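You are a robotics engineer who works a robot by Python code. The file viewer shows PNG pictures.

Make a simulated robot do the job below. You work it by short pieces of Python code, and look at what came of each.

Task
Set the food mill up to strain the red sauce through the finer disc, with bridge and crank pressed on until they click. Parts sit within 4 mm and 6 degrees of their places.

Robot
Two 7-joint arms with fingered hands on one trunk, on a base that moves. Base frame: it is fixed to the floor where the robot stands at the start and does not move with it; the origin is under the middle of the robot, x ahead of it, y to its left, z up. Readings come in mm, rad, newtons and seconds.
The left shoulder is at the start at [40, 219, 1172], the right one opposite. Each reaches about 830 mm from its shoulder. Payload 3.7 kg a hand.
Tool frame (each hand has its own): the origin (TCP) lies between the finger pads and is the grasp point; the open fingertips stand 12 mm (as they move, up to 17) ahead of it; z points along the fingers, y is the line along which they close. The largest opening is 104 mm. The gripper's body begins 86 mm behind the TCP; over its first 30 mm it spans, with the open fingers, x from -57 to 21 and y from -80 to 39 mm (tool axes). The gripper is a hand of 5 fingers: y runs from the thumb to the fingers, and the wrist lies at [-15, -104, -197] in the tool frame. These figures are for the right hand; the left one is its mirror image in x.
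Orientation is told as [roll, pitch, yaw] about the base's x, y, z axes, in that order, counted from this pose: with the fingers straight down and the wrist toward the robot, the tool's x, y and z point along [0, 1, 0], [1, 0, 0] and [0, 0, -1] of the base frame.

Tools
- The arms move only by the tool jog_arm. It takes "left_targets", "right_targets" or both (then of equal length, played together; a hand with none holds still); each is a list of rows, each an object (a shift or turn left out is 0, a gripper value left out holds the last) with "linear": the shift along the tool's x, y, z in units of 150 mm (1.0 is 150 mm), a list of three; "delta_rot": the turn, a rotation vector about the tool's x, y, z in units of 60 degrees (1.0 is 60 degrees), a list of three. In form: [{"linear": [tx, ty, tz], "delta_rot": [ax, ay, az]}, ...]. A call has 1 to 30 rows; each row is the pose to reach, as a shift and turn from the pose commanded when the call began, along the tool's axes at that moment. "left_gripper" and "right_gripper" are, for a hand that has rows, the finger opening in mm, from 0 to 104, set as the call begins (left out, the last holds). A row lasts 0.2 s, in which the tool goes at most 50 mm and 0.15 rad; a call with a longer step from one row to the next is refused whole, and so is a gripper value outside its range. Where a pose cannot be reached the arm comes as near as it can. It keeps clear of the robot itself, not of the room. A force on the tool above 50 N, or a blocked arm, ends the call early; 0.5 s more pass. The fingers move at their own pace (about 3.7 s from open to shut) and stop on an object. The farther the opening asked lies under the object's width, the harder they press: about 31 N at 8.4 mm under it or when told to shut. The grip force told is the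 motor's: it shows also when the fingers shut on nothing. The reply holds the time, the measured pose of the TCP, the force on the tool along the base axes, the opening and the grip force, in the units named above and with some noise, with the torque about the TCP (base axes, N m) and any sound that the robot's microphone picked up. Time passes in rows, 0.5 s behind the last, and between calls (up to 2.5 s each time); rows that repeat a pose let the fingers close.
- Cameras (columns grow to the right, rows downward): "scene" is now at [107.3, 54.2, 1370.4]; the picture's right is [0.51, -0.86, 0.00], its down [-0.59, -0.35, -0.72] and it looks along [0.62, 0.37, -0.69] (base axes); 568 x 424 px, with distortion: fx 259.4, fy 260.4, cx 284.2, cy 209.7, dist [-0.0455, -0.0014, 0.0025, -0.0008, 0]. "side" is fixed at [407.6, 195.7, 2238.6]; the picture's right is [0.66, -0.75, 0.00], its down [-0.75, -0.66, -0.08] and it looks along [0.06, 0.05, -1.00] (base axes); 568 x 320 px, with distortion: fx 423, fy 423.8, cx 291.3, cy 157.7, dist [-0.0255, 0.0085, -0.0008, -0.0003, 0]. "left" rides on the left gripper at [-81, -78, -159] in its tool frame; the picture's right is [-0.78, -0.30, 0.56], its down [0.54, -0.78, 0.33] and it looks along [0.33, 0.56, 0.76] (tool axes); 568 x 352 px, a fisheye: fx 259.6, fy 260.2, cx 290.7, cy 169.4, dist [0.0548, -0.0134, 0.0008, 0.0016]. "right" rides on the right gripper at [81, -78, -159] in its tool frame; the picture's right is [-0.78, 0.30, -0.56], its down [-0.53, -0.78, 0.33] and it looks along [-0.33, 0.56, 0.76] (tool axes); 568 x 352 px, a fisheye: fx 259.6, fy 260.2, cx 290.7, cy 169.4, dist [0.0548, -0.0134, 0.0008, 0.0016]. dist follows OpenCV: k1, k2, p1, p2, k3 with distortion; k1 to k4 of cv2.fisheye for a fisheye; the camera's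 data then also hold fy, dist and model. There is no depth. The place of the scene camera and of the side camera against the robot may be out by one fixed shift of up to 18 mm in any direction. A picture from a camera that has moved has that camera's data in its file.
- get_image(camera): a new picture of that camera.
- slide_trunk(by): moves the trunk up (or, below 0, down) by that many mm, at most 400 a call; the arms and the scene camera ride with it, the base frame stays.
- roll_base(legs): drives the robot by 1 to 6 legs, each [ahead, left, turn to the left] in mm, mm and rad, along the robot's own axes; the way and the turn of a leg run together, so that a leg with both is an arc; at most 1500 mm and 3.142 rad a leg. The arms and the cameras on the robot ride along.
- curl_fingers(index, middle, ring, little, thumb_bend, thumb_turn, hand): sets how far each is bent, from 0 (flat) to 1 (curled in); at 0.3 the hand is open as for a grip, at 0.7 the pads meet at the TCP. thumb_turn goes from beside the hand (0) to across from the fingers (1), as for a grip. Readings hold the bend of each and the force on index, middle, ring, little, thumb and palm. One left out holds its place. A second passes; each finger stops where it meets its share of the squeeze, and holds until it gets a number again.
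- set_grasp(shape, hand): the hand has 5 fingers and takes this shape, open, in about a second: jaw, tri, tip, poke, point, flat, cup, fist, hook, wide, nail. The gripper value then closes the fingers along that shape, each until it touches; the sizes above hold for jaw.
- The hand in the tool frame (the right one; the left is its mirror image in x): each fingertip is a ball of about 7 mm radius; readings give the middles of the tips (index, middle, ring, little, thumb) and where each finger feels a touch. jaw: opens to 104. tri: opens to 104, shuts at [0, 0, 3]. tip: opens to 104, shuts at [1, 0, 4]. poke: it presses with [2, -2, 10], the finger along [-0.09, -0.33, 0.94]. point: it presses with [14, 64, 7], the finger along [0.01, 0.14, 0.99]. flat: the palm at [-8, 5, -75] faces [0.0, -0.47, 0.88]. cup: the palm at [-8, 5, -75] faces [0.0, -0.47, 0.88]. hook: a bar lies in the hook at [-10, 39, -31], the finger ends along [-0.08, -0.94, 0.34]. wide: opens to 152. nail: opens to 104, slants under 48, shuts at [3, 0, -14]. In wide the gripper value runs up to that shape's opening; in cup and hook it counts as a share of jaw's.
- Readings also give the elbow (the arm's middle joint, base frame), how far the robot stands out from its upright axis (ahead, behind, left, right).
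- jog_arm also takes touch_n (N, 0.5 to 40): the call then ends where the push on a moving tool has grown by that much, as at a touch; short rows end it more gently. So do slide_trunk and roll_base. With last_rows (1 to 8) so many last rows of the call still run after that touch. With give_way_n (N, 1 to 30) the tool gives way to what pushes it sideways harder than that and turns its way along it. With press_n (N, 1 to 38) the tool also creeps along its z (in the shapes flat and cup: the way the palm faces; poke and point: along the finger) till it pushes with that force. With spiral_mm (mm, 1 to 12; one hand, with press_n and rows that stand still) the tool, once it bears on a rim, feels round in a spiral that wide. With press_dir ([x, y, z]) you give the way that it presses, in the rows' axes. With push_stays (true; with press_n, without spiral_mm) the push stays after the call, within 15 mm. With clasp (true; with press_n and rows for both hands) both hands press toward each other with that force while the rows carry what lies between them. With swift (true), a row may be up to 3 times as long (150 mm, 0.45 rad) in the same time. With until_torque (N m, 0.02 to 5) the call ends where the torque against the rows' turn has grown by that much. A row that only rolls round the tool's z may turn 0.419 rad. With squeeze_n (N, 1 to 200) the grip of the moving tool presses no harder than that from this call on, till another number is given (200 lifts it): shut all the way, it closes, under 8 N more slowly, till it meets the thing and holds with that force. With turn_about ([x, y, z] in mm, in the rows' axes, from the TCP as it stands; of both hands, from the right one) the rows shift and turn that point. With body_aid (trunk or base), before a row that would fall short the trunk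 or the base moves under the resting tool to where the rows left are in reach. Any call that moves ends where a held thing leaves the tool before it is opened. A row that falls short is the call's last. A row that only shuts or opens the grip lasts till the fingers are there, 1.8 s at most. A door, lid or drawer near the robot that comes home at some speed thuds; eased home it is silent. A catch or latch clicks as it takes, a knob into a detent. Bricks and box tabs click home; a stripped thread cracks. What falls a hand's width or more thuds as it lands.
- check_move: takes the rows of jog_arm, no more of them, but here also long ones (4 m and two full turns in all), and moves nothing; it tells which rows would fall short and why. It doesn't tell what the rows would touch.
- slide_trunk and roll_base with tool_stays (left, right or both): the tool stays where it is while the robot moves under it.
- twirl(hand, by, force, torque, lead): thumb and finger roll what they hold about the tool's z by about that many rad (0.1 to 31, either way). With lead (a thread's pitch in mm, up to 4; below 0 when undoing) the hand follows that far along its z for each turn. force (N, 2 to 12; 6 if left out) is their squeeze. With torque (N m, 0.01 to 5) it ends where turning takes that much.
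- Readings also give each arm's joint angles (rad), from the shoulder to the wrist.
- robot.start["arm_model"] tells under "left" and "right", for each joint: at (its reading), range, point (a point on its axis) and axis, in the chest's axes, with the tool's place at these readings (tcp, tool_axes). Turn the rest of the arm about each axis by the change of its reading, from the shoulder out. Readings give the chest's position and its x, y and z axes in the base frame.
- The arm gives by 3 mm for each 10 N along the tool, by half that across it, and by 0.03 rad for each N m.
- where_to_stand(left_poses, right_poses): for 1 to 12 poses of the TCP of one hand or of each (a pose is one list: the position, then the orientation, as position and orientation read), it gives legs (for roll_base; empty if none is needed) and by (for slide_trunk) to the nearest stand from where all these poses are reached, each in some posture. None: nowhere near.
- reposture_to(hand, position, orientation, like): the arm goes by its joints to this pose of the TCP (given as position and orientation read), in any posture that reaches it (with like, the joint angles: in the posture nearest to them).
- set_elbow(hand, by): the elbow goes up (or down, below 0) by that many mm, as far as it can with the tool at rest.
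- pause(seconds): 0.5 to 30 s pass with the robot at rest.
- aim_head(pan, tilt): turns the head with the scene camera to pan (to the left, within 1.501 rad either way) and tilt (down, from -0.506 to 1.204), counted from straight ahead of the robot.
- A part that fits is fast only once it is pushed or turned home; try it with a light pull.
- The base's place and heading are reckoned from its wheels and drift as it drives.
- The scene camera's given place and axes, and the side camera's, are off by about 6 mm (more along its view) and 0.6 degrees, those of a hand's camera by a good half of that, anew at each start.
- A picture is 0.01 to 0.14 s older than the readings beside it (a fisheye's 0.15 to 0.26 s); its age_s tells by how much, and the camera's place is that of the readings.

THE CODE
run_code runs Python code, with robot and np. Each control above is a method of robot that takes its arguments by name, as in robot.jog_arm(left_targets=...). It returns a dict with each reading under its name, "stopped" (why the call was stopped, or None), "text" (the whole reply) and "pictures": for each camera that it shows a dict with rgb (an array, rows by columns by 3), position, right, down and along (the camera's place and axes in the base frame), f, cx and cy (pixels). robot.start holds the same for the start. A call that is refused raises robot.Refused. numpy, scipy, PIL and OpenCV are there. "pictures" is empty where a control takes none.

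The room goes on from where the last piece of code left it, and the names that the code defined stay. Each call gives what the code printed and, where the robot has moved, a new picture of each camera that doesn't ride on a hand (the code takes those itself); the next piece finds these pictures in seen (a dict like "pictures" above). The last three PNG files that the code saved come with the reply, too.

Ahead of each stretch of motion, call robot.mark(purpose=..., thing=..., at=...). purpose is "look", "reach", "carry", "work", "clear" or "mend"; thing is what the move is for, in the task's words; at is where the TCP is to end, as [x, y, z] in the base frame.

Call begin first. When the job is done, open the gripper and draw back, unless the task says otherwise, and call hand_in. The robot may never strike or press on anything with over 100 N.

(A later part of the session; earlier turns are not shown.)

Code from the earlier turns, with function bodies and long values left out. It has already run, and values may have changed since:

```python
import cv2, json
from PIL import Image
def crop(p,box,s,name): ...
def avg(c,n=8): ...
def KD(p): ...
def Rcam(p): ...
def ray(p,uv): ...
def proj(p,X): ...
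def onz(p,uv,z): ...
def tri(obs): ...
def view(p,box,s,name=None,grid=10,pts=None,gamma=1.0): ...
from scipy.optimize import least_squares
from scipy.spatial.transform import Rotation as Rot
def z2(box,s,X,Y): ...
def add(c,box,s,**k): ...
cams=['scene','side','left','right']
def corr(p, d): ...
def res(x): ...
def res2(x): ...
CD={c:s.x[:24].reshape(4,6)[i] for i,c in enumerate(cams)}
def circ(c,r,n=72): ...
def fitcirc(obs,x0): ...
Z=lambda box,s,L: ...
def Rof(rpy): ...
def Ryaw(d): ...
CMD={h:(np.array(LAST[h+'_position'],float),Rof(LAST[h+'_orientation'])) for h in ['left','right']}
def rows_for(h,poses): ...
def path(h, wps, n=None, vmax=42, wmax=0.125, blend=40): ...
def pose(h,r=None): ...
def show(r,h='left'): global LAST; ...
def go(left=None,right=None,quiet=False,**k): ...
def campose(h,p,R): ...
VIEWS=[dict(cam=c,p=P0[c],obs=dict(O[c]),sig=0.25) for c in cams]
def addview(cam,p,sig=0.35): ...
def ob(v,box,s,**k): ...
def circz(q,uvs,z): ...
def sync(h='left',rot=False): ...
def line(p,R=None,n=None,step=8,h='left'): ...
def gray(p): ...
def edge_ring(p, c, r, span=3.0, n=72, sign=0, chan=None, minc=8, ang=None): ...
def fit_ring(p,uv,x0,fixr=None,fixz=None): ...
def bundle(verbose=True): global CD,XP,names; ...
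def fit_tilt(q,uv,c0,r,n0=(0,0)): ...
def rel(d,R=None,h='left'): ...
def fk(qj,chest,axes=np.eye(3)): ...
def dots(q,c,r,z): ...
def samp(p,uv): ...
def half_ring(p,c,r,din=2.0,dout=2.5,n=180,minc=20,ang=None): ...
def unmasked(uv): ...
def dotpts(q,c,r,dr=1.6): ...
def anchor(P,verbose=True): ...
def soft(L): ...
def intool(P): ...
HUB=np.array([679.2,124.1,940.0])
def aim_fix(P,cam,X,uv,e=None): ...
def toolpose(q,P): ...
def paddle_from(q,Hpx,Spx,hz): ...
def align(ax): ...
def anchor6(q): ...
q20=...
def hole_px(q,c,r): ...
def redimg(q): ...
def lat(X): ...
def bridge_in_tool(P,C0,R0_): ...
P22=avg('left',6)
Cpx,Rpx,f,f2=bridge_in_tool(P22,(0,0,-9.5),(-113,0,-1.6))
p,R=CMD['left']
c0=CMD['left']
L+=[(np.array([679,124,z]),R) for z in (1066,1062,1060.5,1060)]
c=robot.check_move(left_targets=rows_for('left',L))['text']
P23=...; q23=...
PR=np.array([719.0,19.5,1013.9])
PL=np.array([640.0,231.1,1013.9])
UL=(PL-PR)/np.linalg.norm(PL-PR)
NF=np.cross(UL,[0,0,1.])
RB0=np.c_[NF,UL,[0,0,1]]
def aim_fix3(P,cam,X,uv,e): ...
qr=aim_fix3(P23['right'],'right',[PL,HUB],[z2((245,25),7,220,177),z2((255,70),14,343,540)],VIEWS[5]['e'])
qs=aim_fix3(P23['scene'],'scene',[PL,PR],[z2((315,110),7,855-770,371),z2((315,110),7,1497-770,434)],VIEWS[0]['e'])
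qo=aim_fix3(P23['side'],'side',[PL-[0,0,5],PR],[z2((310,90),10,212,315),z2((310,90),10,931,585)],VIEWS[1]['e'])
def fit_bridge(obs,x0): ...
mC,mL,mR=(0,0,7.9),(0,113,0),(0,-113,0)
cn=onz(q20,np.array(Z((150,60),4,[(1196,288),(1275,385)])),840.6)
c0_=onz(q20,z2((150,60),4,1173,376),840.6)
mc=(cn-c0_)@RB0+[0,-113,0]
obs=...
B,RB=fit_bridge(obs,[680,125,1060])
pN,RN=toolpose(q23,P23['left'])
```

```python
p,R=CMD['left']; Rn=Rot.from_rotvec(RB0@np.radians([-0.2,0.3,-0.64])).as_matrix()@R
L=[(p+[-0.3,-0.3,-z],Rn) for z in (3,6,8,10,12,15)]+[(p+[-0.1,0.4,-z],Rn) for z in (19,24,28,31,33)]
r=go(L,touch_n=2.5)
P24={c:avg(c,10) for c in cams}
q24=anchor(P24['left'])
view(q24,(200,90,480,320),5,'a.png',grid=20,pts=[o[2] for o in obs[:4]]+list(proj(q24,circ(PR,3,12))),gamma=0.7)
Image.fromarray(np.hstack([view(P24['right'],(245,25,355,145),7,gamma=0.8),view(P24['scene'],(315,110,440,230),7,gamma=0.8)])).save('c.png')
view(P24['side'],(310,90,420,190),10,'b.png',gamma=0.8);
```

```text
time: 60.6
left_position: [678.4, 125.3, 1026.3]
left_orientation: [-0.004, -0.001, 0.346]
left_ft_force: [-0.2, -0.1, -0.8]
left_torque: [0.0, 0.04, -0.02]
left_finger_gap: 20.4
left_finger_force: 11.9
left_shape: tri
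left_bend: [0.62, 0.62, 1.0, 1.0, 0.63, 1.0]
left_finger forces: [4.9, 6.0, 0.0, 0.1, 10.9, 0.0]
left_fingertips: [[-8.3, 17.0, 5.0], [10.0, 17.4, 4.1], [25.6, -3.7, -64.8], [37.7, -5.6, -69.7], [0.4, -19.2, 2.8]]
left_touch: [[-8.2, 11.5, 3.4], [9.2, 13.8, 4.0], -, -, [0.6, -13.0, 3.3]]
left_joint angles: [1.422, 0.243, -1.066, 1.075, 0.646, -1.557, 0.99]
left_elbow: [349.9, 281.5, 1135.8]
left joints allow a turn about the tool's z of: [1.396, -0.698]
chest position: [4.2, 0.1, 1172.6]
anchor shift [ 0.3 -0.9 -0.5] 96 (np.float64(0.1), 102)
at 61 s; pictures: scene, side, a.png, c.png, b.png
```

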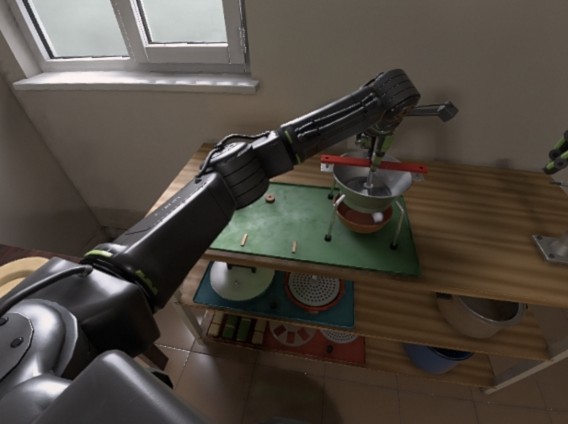

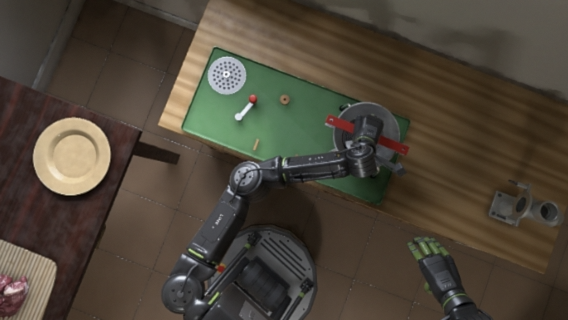

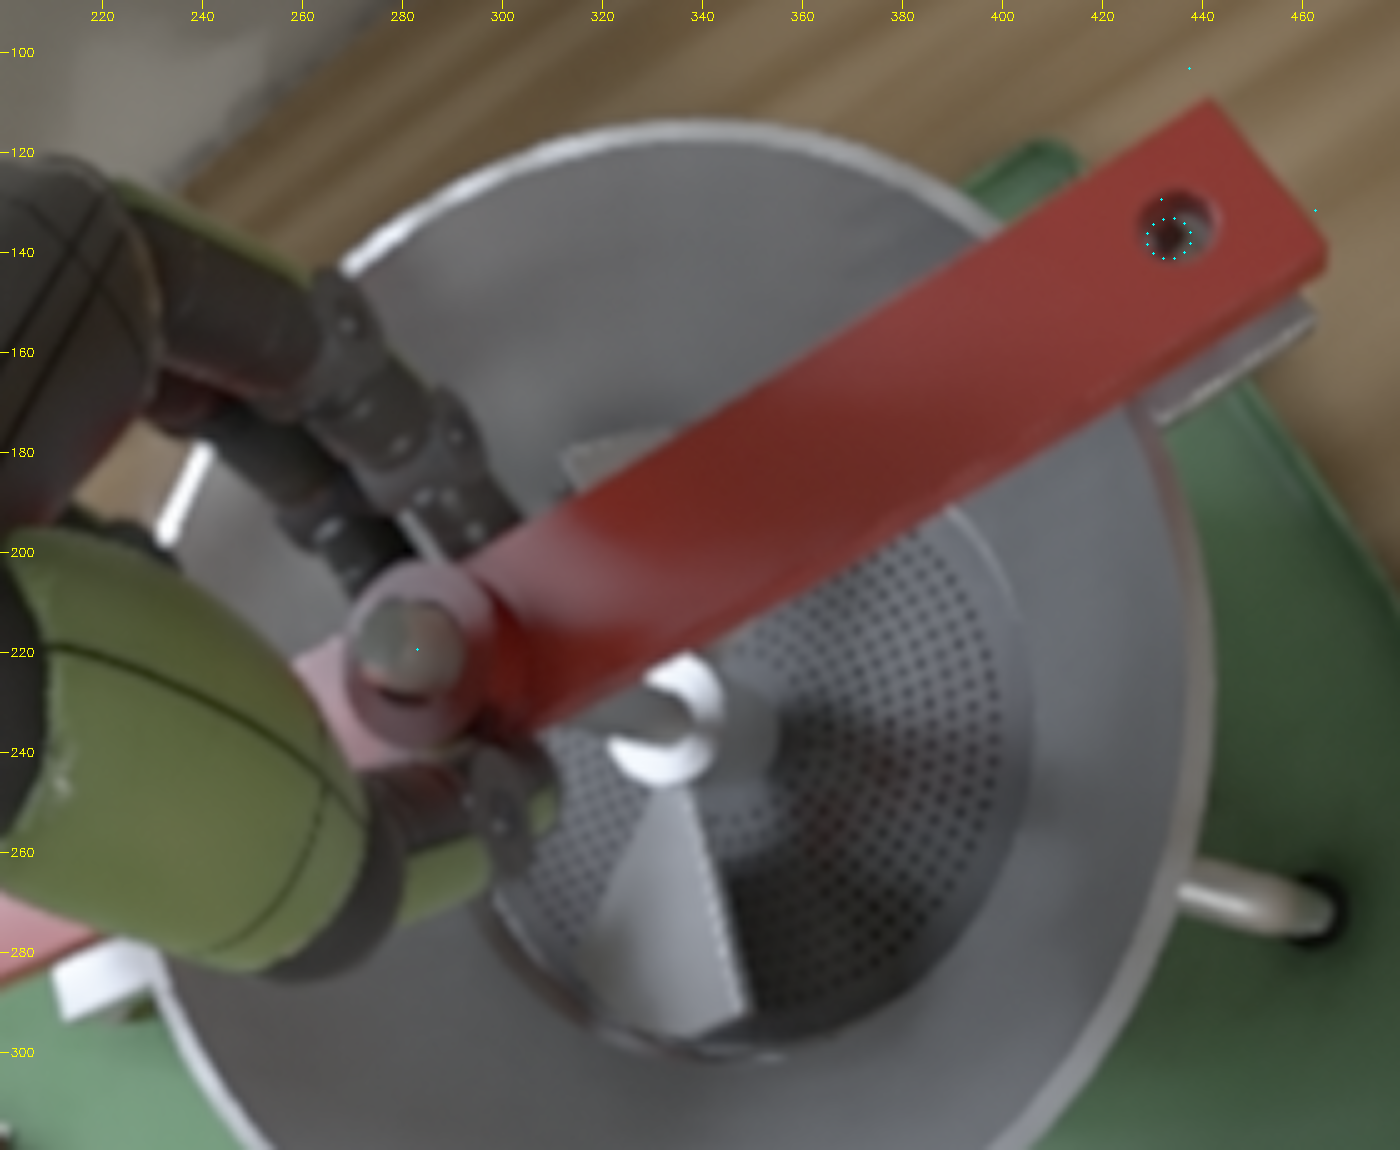

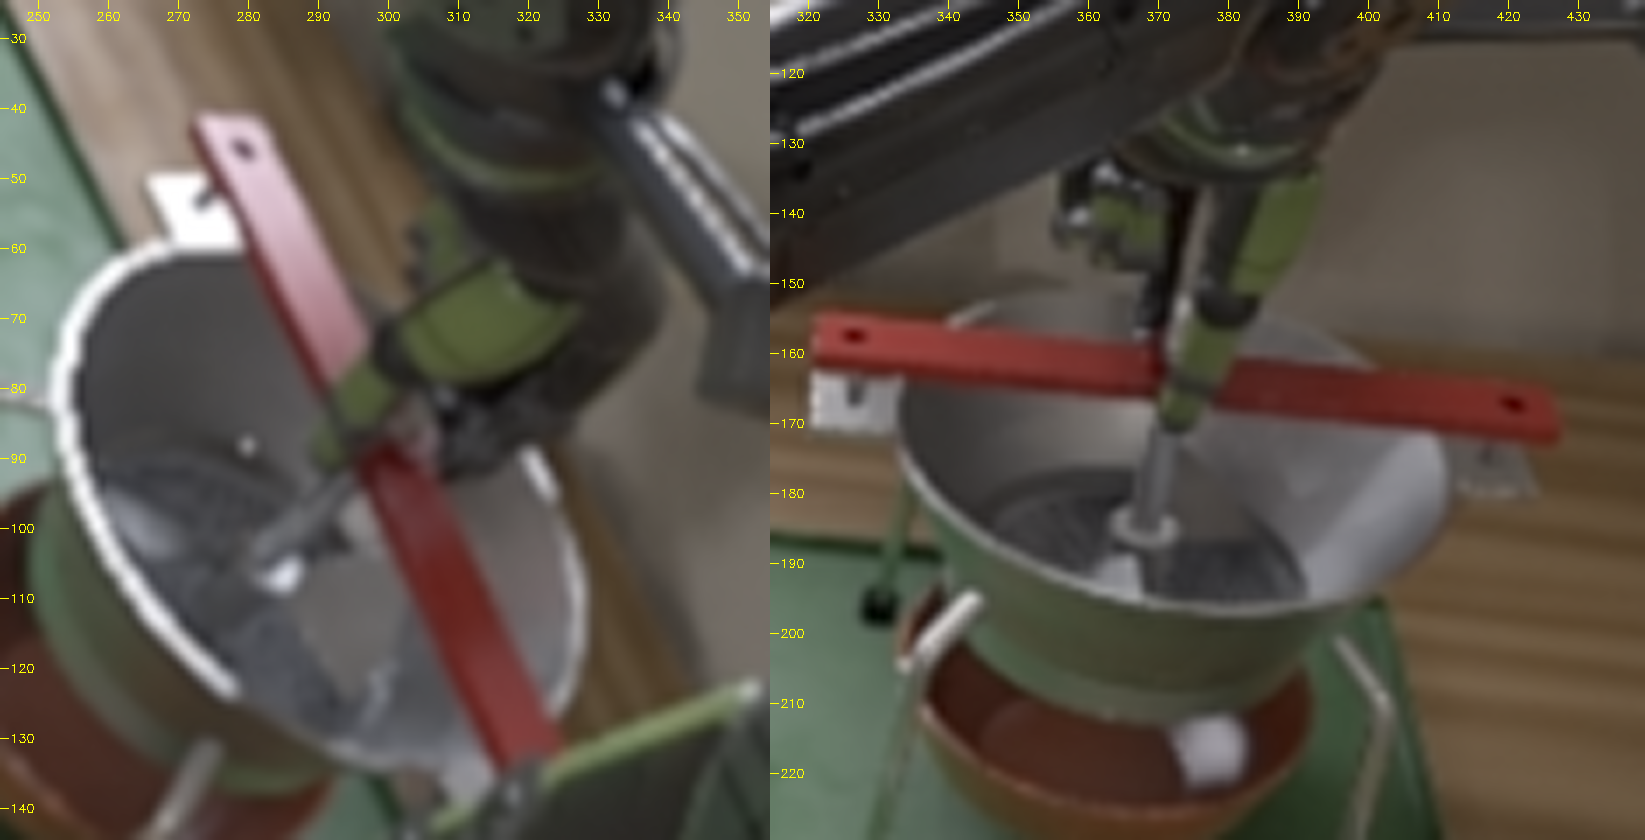

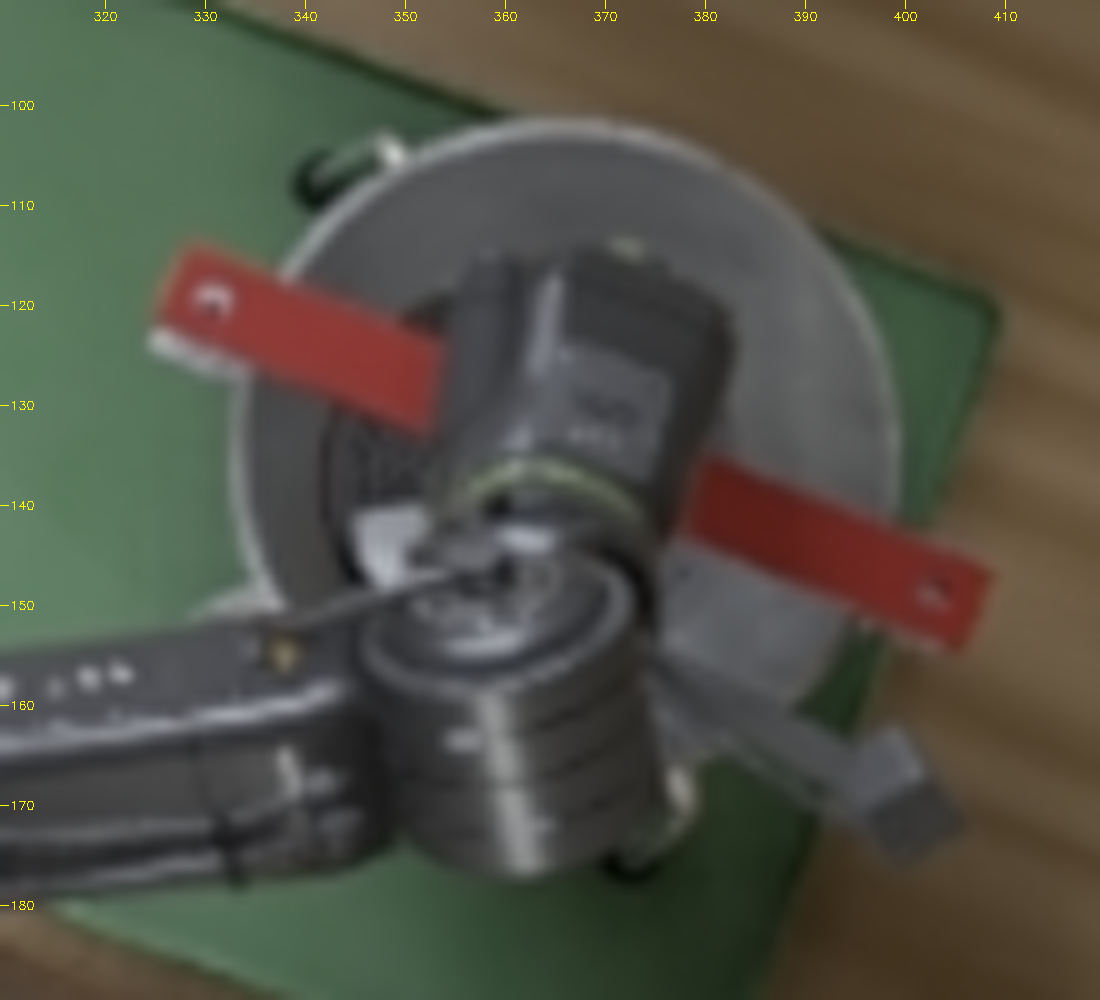

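```python
def shift_between(Pa,Pb,box):
    x0,y0,x1,y1=box; a=gray(Pa)[y0:y1,x0:x1].astype(np.float32); b=gray(Pb)[y0:y1,x0:x1].astype(np.float32)
    w=np.eye(2,3,dtype=np.float32); cc,w=cv2.findTransformECC(a,b,w,cv2.MOTION_TRANSLATION,(3,100,1e-6),None,1); return w[:,2]
sr=shift_between(P23['right'],P24['right'],(205,70,262,175)); ss=shift_between(P23['scene'],P24['scene'],(320,195,410,255)); print(sr,ss)
obs=[(q24,mC,z2((200,90),5,417,654),0.5),(q24,mR,z2((200,90),5,1177,227),0.3),(q24,mc[0],z2((200,90),5,1210,95),0.5),(q24,mc[1],z2((200,90),5,1331,241),0.7),
 (qr,mL,z2((245,25),7,243,149)-sr,0.3),
 (qs,mL,z2((315,110),7,854-770,335)-ss,0.3),(qs,mR,z2((315,110),7,1513-770,404)-ss,0.3),
 (qo,(0,113,-4),z2((310,90),10,212,301),0.3),(qo,(0,-113,-4),z2((310,90),10,936,588),0.3)]
B,RB=fit_bridge(obs,[680,125,1028])
for m,Pp in (((0,113,-9),PL),((0,-113,-9),PR)): print(((B+RB@RB0@m-Pp)@RB0).round(2))
view(q24,(415,105,470,160),16,'b.png',gamma=0.6);
```

```text
[ 0.02405724 -0.02187465] [ 0.09338623 -0.06809718]
plate top centre [ 677.12  125.67 1027.32] rot(N,L,Z) deg [ 0.03 -2.22 -1.57] res [-0.5  0.3 -1.2 -0.8  0.7 -0.7  1.   0.   0.6 -0.6  0.6  1.2 -1.   2.4
  0.5 -0.  -1.8  3.1]
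sd [0.3  0.21 0.39] [0.29 1.89 0.2 ]
[1.33 1.2  4.55]
[-4.84  1.15  4.32]
at 61 s; pictures: b.png
```

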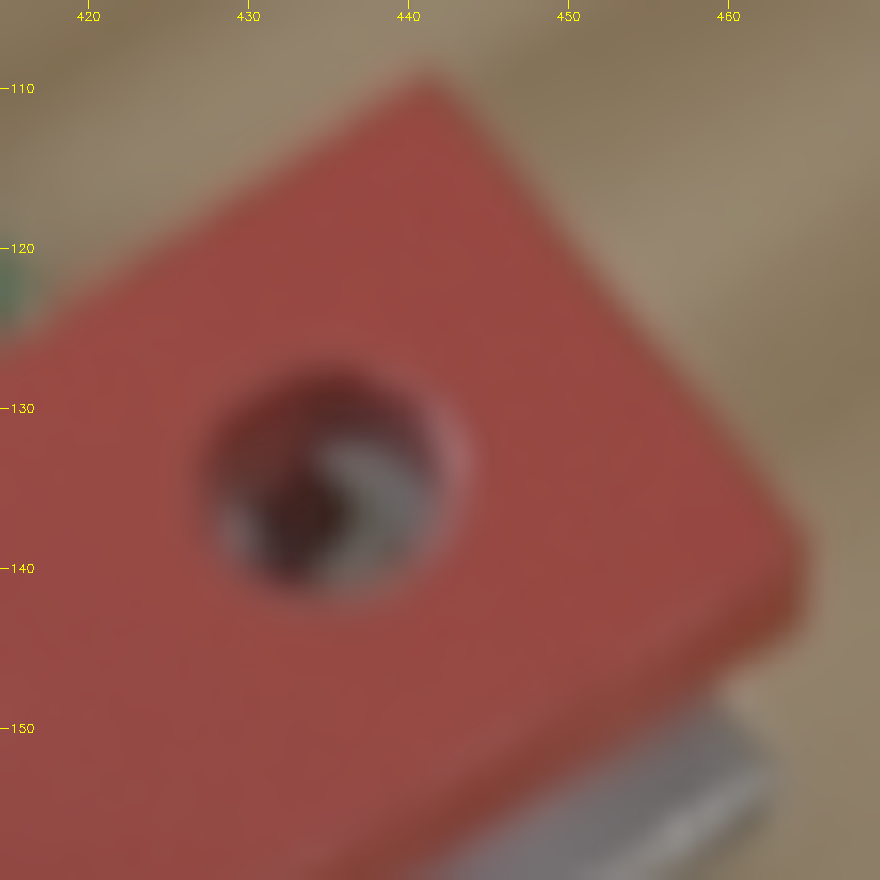

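```python
p,R=CMD['left']; Rn=Rot.from_rotvec(RB0@np.radians([0,0.8,1.65])).as_matrix()@R
r=go(soft(line(p+RB0@[1.8,-1.1,-2],Rn,n=2)))
P25={c:avg(c,10) for c in cams}
q25=anchor(P25['left'])
print(shift_between(P24['left'],P25['left'],(432,100,470,126)))
view(q25,(415,105,470,160),14,'a.png',gamma=0.6,pts=list(proj(q25,circ(PR,3,12)))+[o[2] for o in obs[1:4]]);
Image.fromarray(np.hstack([view(P25['right'],(245,25,355,145),7,gamma=0.8),view(P25['scene'],(315,110,440,230),7,gamma=0.8)])).save('c.png')
view(P25['side'],(310,90,420,190),10,'b.png',gamma=0.8);
```

```text
time: 61.6
left_position: [680.2, 124.3, 1023.8]
left_orientation: [-0.002, 0.015, 0.378]
left_ft_force: [-0.3, 0.0, -0.2]
left_torque: [-0.04, 0.0, 0.0]
left_finger_gap: 20.4
left_finger_force: 11.6
left_shape: tri
left_bend: [0.62, 0.62, 1.0, 1.0, 0.63, 1.0]
left_finger forces: [4.9, 5.9, 0.0, 0.0, 10.9, 0.0]
left_fingertips: [[-8.3, 17.0, 5.0], [10.0, 17.4, 4.1], [25.6, -3.7, -64.8], [37.7, -5.6, -69.7], [0.4, -19.2, 2.8]]
left_touch: [[-8.2, 12.3, 4.4], [9.0, 12.6, 4.0], -, -, [0.8, -12.9, 3.2]]
left_joint angles: [1.433, 0.218, -1.065, 1.026, 0.642, -1.564, 0.998]
left_elbow: [349.8, 270.5, 1137.5]
left joints allow a turn about the tool's z of: [1.396, -0.698]
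chest position: [4.2, -0.0, 1172.6]
anchor shift [-0.1  1.2 -2.3] 94 (np.float64(0.07), 97)
[0.24864972 0.2598144 ]
at 62 s; pictures: scene, side, a.png, c.png, b.png
```

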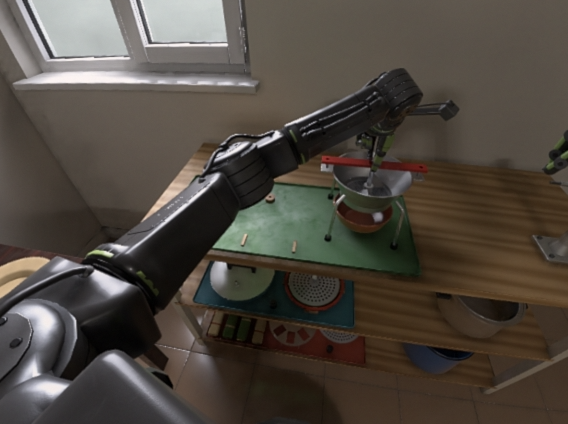

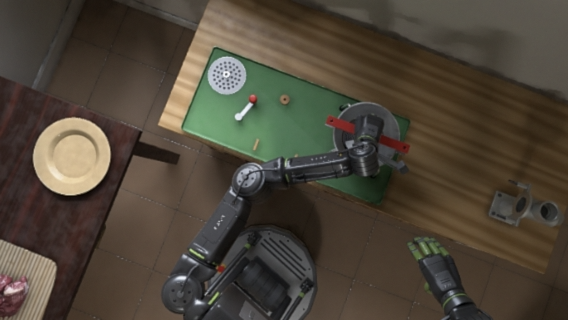

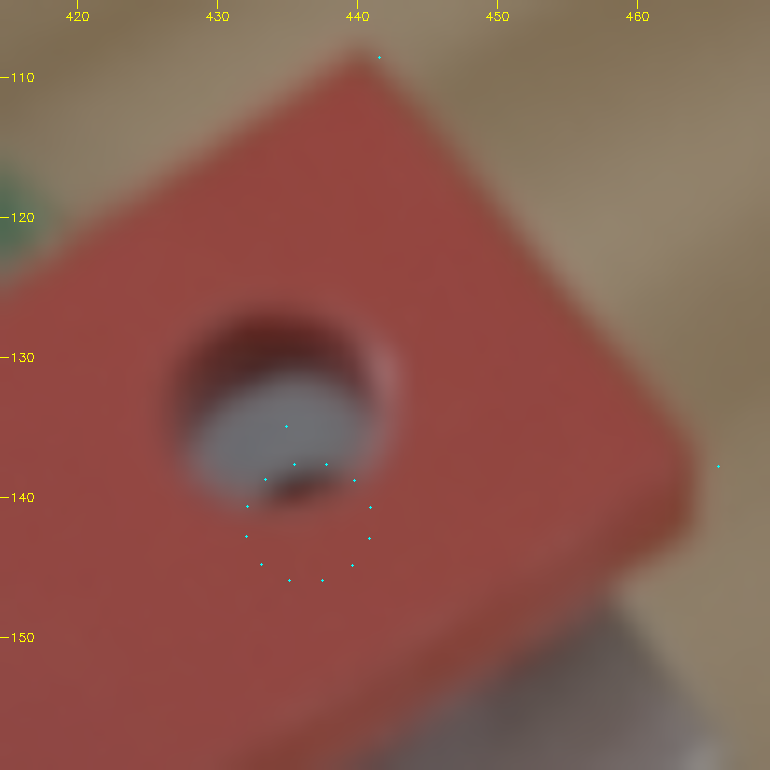

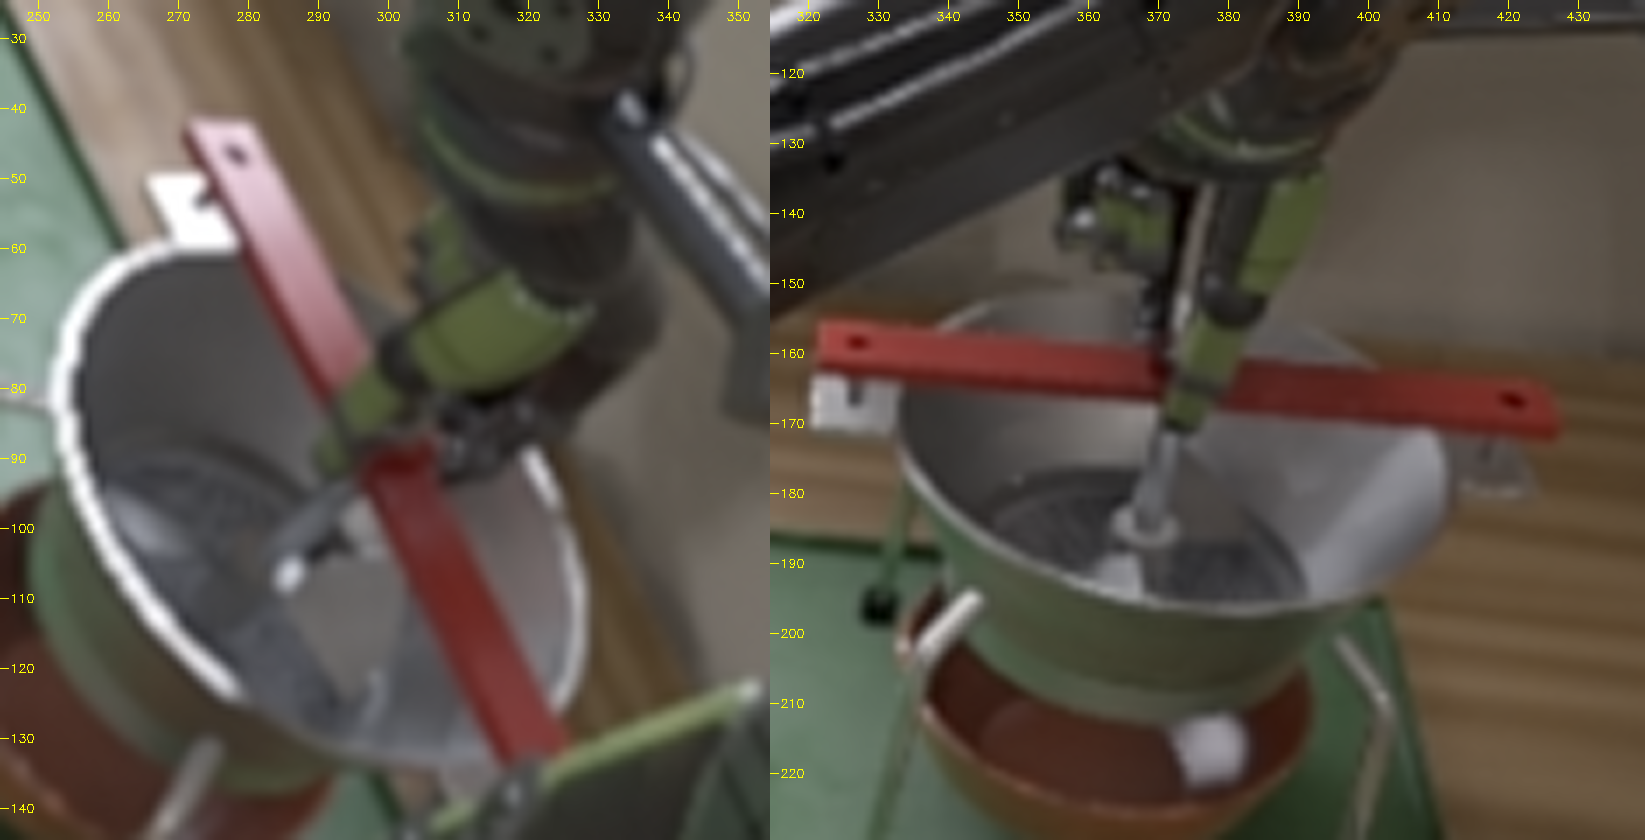

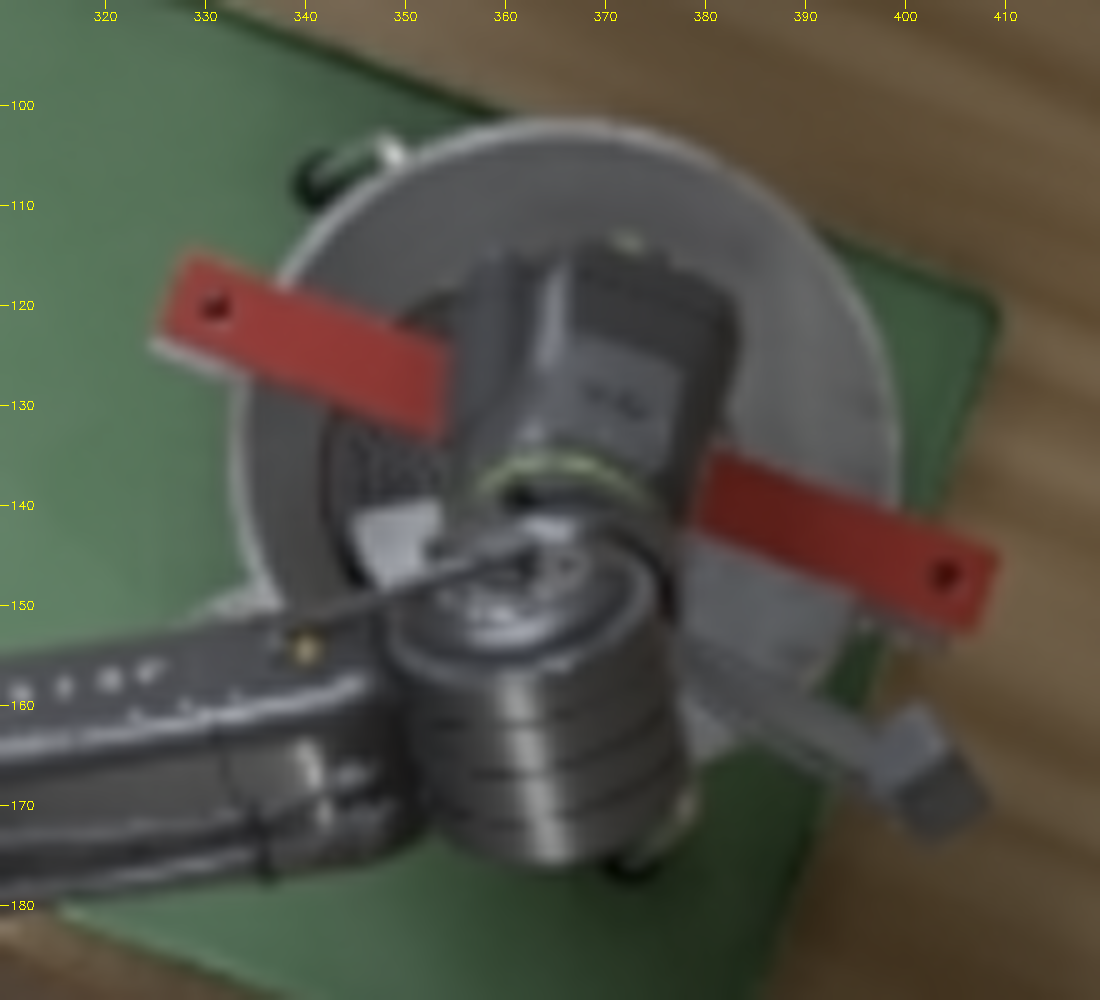

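```python
sr=shift_between(P23['right'],P25['right'],(205,70,262,175)); ss=shift_between(P23['scene'],P25['scene'],(320,195,410,255)); print(sr,ss)
obs=[(q25,mC,z2((200,90),5,417,654),0.6),(q25,mR,z2((415,105),14,281,407),0.3),(q25,mc[0],z2((415,105),14,361,45),0.5),(q25,mc[1],z2((415,105),14,704,450),0.7),
 (qr,mL,z2((245,25),7,234,154)-sr,0.3),
 (qs,mL,z2((315,110),7,857-770,342)-ss,0.3),(qs,mR,z2((315,110),7,1512-770,400)-ss,0.3),
 (qo,(0,113,-3),z2((310,90),10,217,307),0.3),(qo,(0,-113,-3),z2((310,90),10,945,574),0.3)]
B,RB=fit_bridge(obs,[680,125,1028])
E=[((B+RB@RB0@m-Pp)@RB0) for m,Pp in (((0,113,-9),PL),((0,-113,-9),PR))]; print(np.round(E,2))
if np.abs(np.array(E)[:,:2]).max()<2.5:
    m=np.mean(E,0); yaw=(E[1][0]-E[0][0])/226
    p,R=CMD['left']; Rn=Rot.from_rotvec([0,0,-0.8*yaw]).as_matrix()@R
    r=go([(p+RB0@[-0.8*m[0],-0.8*m[1],-z],Rn) for z in (0.7,2,3.5,5,7,9,11,13,15,17,19,20.5)],touch_n=3)
    P26={c:avg(c,8) for c in cams}
    q26=anchor(P26['left']); print(toolpose(q26,P26['left'])[0])
    view(q26,(200,90,480,320),5,'a.png',grid=20,pts=[o[2] for o in obs[:4]]+list(proj(q26,circ(PR,3,12))),gamma=0.7)
    Image.fromarray(np.hstack([view(P26['right'],(245,25,355,145),7,gamma=0.8),view(P26['scene'],(315,110,440,230),7,gamma=0.8)])).save('c.png')
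```

```text
[ 0.00757611 -0.02593441] [ 0.13979894 -0.15595931]
plate top centre [ 679.45  125.5  1024.96] rot(N,L,Z) deg [ 0.27 -1.08  0.54] res [-0.7  0.1 -1.5 -0.3  1.8 -1.4  1.7 -0.5  1.6 -0.2  0.2  1.4 -2.   2.5
 -1.1  0.8 -1.9  1.8]
sd [0.32 0.22 0.42] [0.3 2.  0.2]
[[-0.87  0.31  2.58]
 [ 1.25  0.19  1.53]]
time: 64.7
left_position: [678.8, 124.2, 1005.5]
left_orientation: [0.0, 0.017, 0.368]
left_ft_force: [-0.6, 0.5, -0.7]
left_torque: [0.04, 0.01, -0.04]
left_finger_gap: 19.7
left_finger_force: 11.9
left_shape: tri
left_bend: [0.62, 0.62, 1.0, 1.0, 0.62, 1.0]
left_finger forces: [4.9, 6.0, 0.0, 0.1, 11.2, 0.0]
left_fingertips: [[-8.3, 17.0, 5.0], [10.0, 17.4, 4.1], [25.6, -3.7, -64.8], [37.7, -5.6, -69.7], [-0.2, -19.7, 3.1]]
left_touch: [[-7.7, 13.1, 4.2], [8.8, 12.5, 4.6], -, -, [-0.3, -13.0, 3.0]]
left_joint angles: [1.398, 0.225, -1.068, 1.037, 0.628, -1.539, 1.002]
left_elbow: [350.0, 272.2, 1127.0]
left joints allow a turn about the tool's z of: [1.396, -0.698]
chest position: [4.0, 0.2, 1172.6]
heard: snap
stopped in row 12 (left hand): the force on the tool changed by as much as was asked; the commanded pose now lies on the row's line, as far along as the tool got
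anchor shift [ 0.4  0.1 -1.3] 88 (np.float64(0.09), 96)
[ 679.83784423  124.79769512 1004.96985352]
at 65 s; pictures: scene, side, a.png, c.png
```

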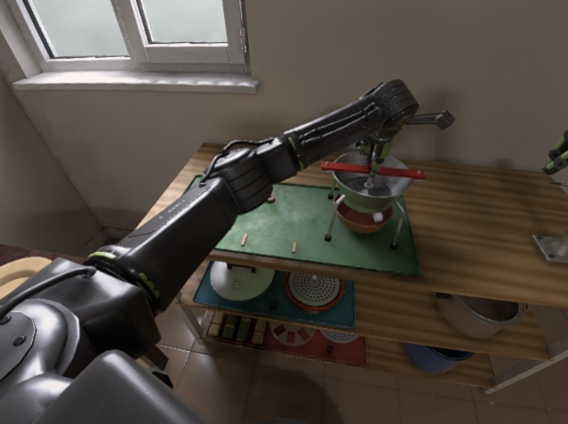

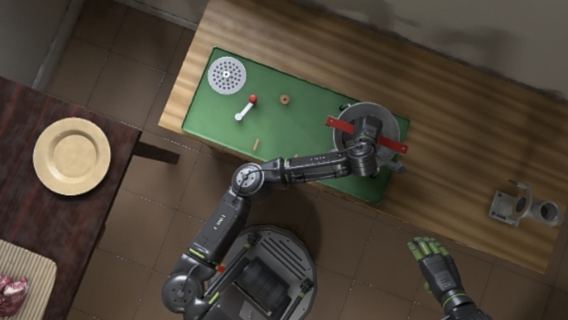

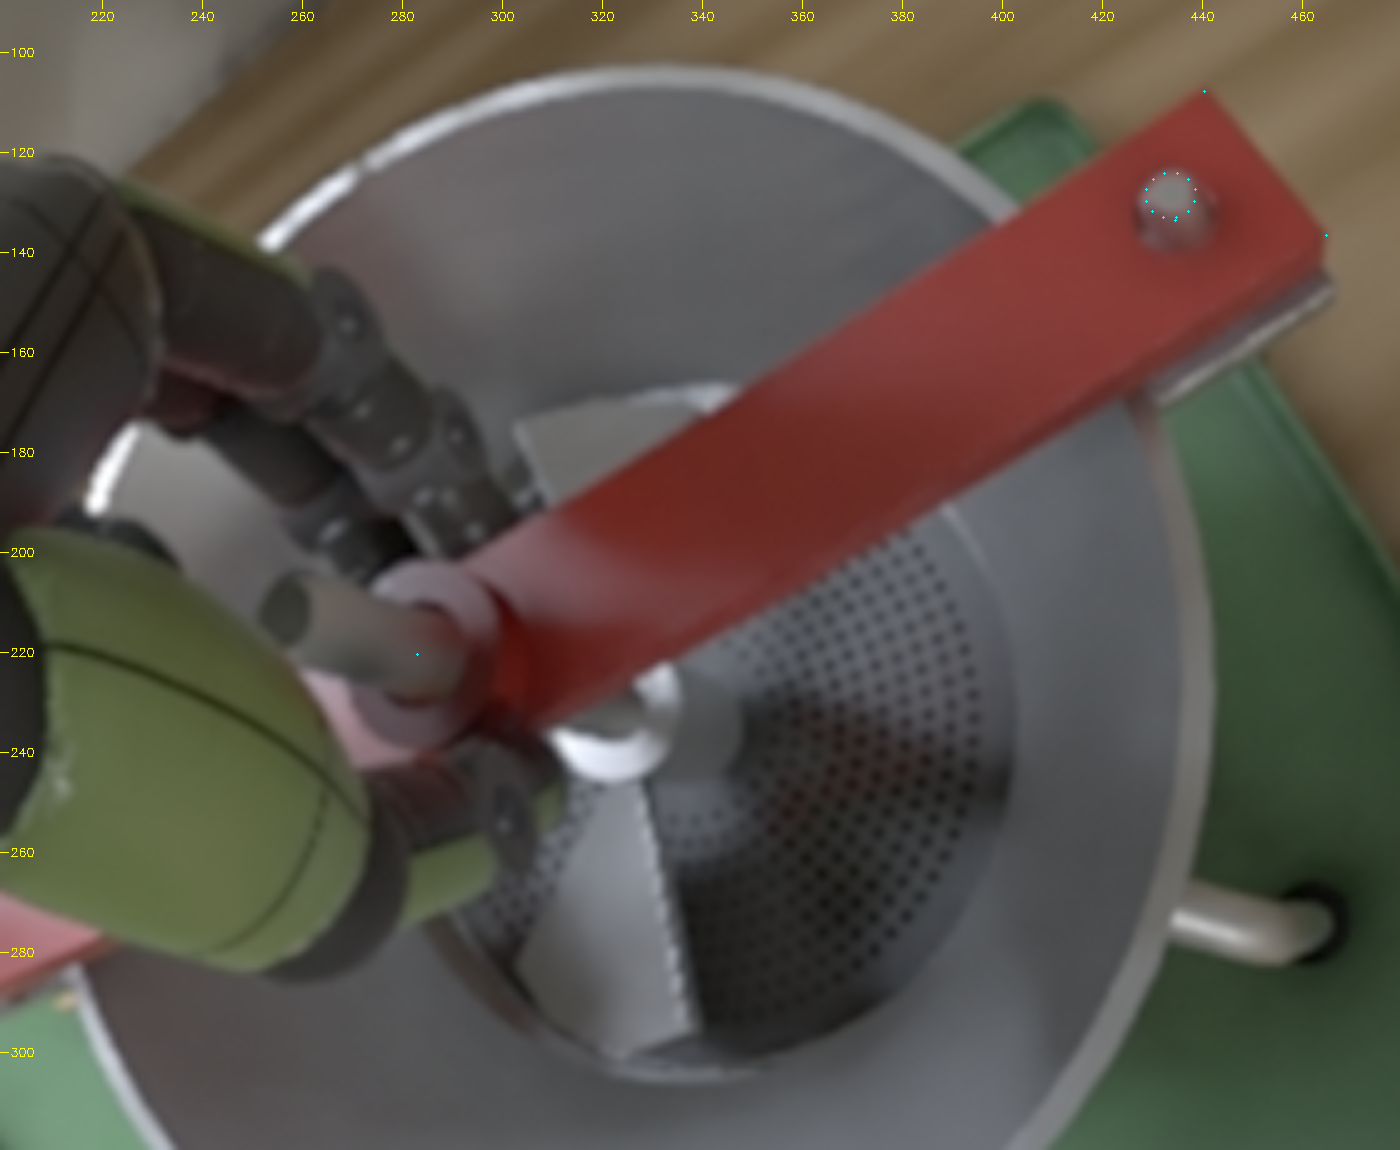

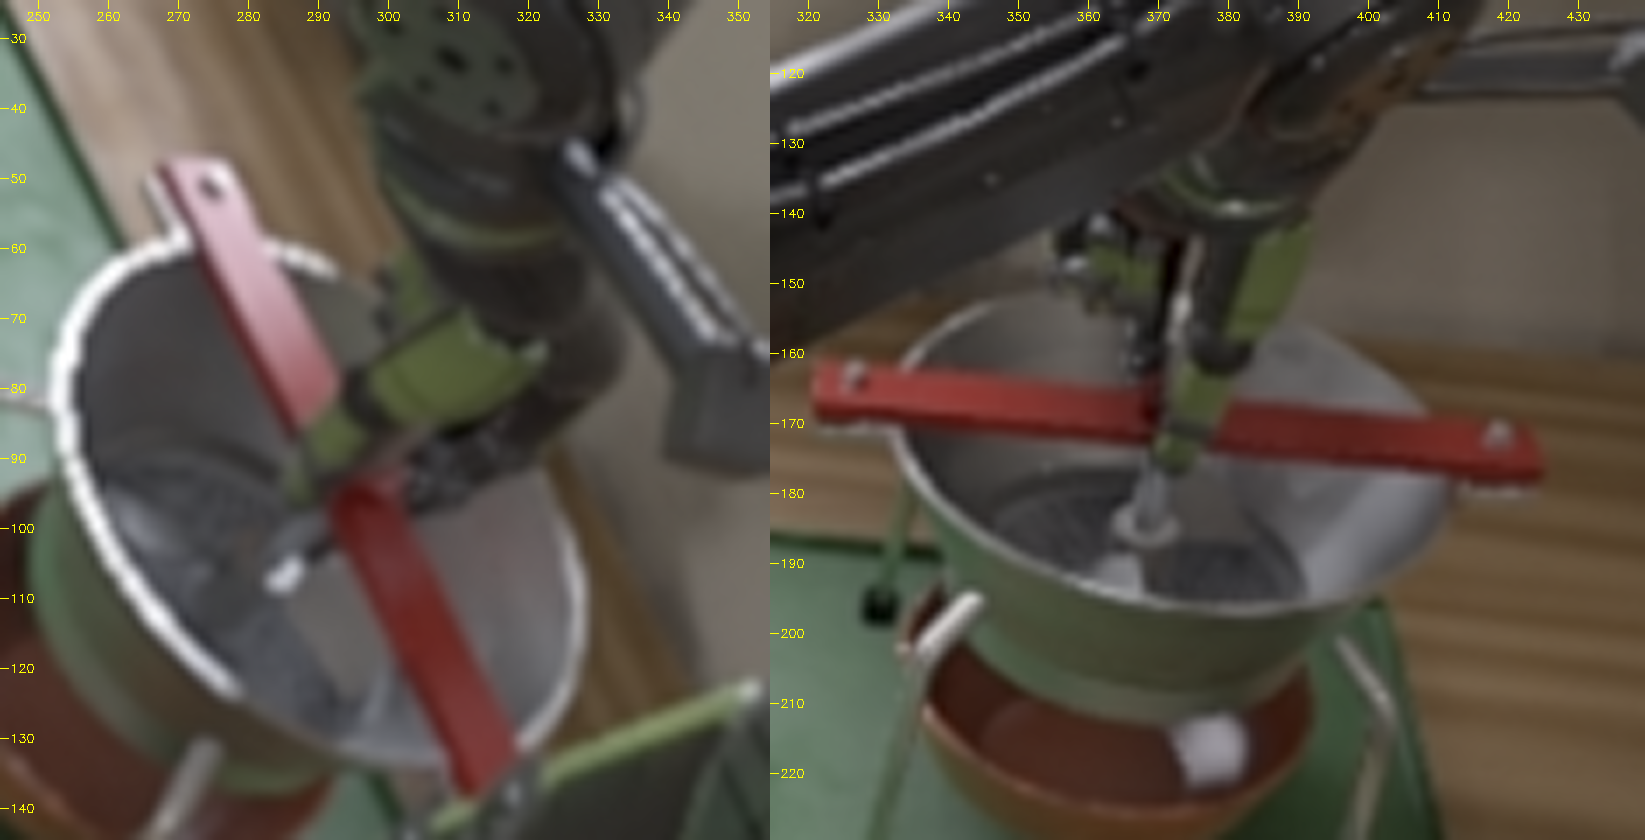

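```python
robot.mark(purpose='work',thing='bridge',at=[679.3,124.5,1004])
p,R=CMD['left']
r=go([(p+[0,0,-z],R) for z in (1,2,3,3.6,3.6)],touch_n=12)
p2=CMD['left'][0]
r=go([(p+[0,0,z],R) for z in (-1.5,0,0.8,1.6,1.6)])
P27={c:avg(c,8) for c in ['left','scene']}
q27=anchor(P27['left']); print(toolpose(q27,P27['left'])[0])
Image.fromarray(np.hstack([view(q26,(400,95,480,180),9,gamma=0.7),view(q27,(400,95,480,180),9,gamma=0.7)])).save('a.png')
```

```text
time: 65.8
left_position: [679.7, 124.2, 1006.1]
left_orientation: [-0.004, 0.012, 0.369]
left_ft_force: [-0.3, 1.0, 4.9]
left_torque: [0.08, -0.03, -0.03]
left_finger_gap: 19.8
left_finger_force: 11.7
left_shape: tri
left_bend: [0.62, 0.62, 1.0, 1.0, 0.62, 1.0]
left_finger forces: [5.2, 6.3, 0.0, 0.0, 11.4, 0.1]
left_fingertips: [[-8.3, 17.0, 5.0], [10.0, 17.4, 4.1], [25.6, -3.7, -64.8], [37.7, -5.6, -69.7], [-0.2, -19.7, 3.1]]
left_touch: [[-8.5, 12.6, 4.2], [9.7, 13.0, 4.3], -, -, [-0.2, -13.2, 3.1]]
left_joint angles: [1.395, 0.225, -1.068, 1.038, 0.625, -1.534, 1.004]
left_elbow: [350.0, 272.2, 1127.0]
left joints allow a turn about the tool's z of: [1.396, -0.698]
chest position: [2.4, -0.1, 1172.4]
time: 66.9
left_position: [679.6, 124.9, 1006.7]
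left_orientation: [-0.001, 0.018, 0.368]
left_ft_force: [-2.3, -0.9, -1.9]
left_torque: [0.03, -0.01, -0.03]
left_finger_gap: 19.6
left_finger_force: 12.1
left_shape: tri
left_bend: [0.62, 0.62, 1.0, 1.0, 0.62, 1.0]
left_finger forces: [4.4, 5.4, 0.0, 0.0, 11.4, 0.0]
left_fingertips: [[-8.3, 17.0, 5.0], [10.0, 17.4, 4.1], [25.6, -3.7, -64.8], [37.7, -5.6, -69.7], [-0.2, -19.7, 3.1]]
left_touch: [[-7.9, 11.4, 3.6], [8.6, 12.3, 4.8], -, -, [-0.1, -14.4, 3.0]]
left_joint angles: [1.398, 0.225, -1.066, 1.037, 0.628, -1.539, 0.998]
left_elbow: [350.0, 272.2, 1127.0]
left joints allow a turn about the tool's z of: [1.396, -0.698]
chest position: [4.1, -1.5, 1171.5]
anchor shift [ 0.3 -0.  -1.4] 87 (np.float64(0.07), 95)
[ 679.8300393   124.81641706 1005.08662262]
at 67 s; pictures: scene, side, a.png
```

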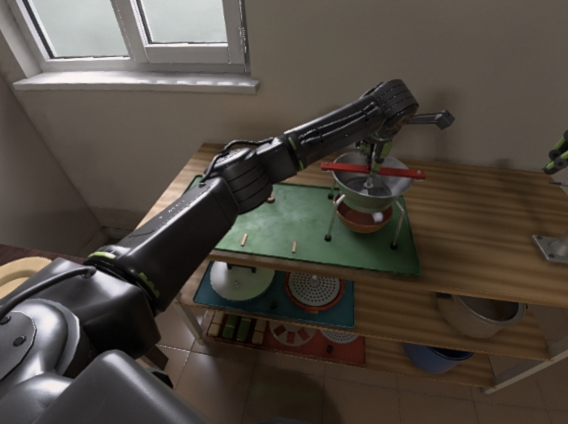

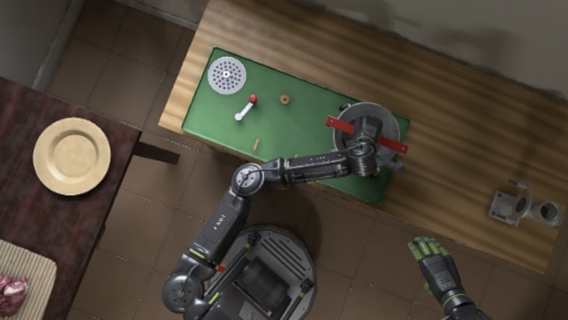

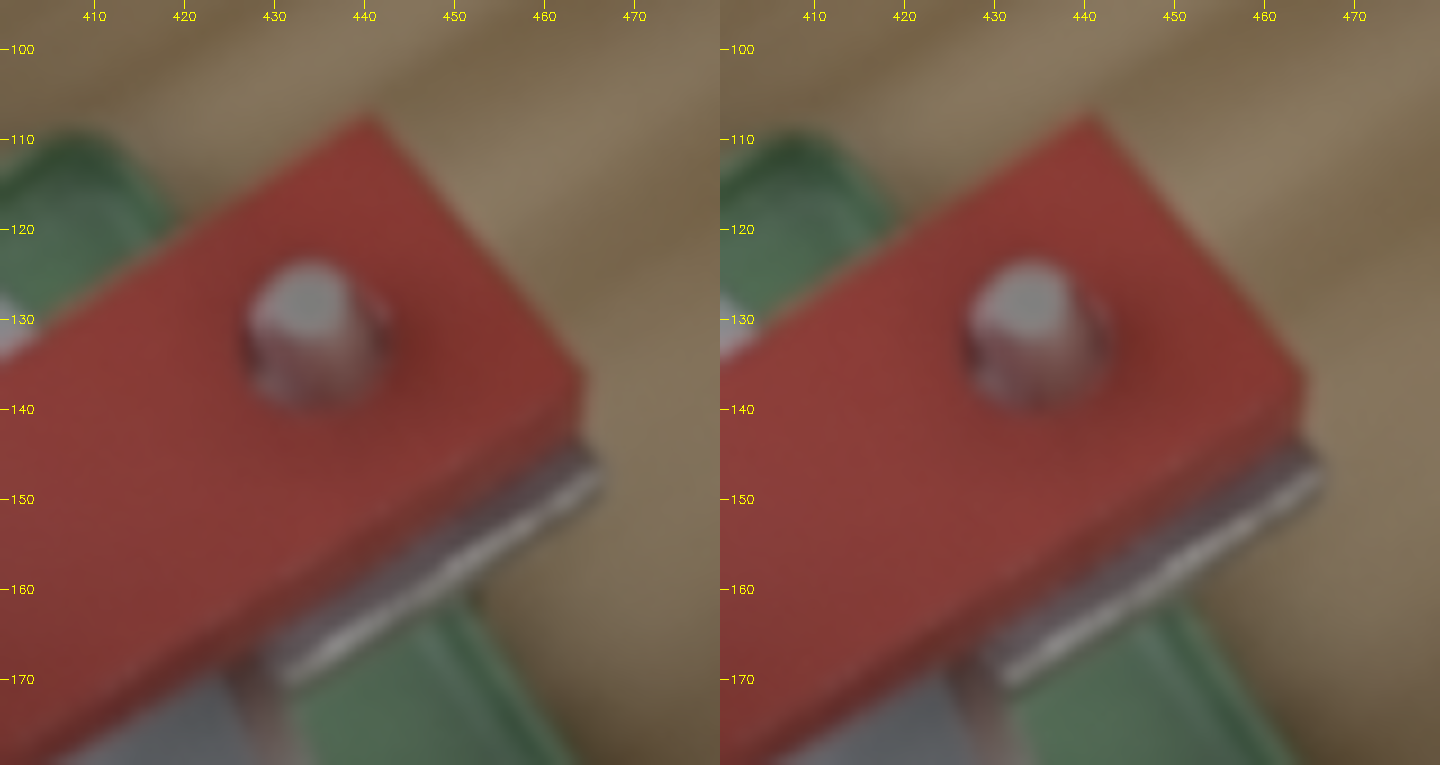

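```python
p,R=CMD['left']
r=go([(p+[-0.4,0,1.3],R)]*3)
P28=avg('left',6); q28=anchor(P28); print(toolpose(q28,P28)[0])
Image.fromarray(np.hstack([view(q26,(400,95,480,180),6,gamma=0.7),view(q28,(400,95,480,180),6,gamma=0.7)])).save('a.png')
```

```text
time: 67.6
left_position: [679.4, 125.1, 1007.1]
left_orientation: [-0.001, 0.018, 0.368]
left_ft_force: [1.0, -0.6, -6.4]
left_mean force: [-0.94, -0.78, -5.16]
left_torque: [0.0, -0.04, -0.02]
left_finger_gap: 19.8
left_finger_force: 12.1
left_shape: tri
left_bend: [0.62, 0.62, 1.0, 1.0, 0.62, 1.0]
left_finger forces: [4.9, 5.7, 0.0, 0.1, 10.6, 0.0]
left_fingertips: [[-8.3, 17.0, 5.0], [7.4, 17.2, 4.5], [25.6, -3.7, -64.8], [37.7, -5.6, -69.7], [-0.2, -19.7, 3.1]]
left_touch: [[-7.7, 12.9, 4.4], [8.2, 12.6, 5.1], -, -, [-0.4, -13.2, 2.8]]
left_joint angles: [1.398, 0.229, -1.065, 1.045, 0.628, -1.545, 1.002]
left_elbow: [351.9, 273.0, 1126.3]
left joints allow a turn about the tool's z of: [1.396, -0.698]
chest position: [4.3, -1.6, 1172.0]
anchor shift [ 0.4 -0.7 -1.4] 87 (np.float64(0.08), 96)
[ 679.57146169  125.00541303 1005.74881003]
at 68 s; pictures: scene, side, a.png
```

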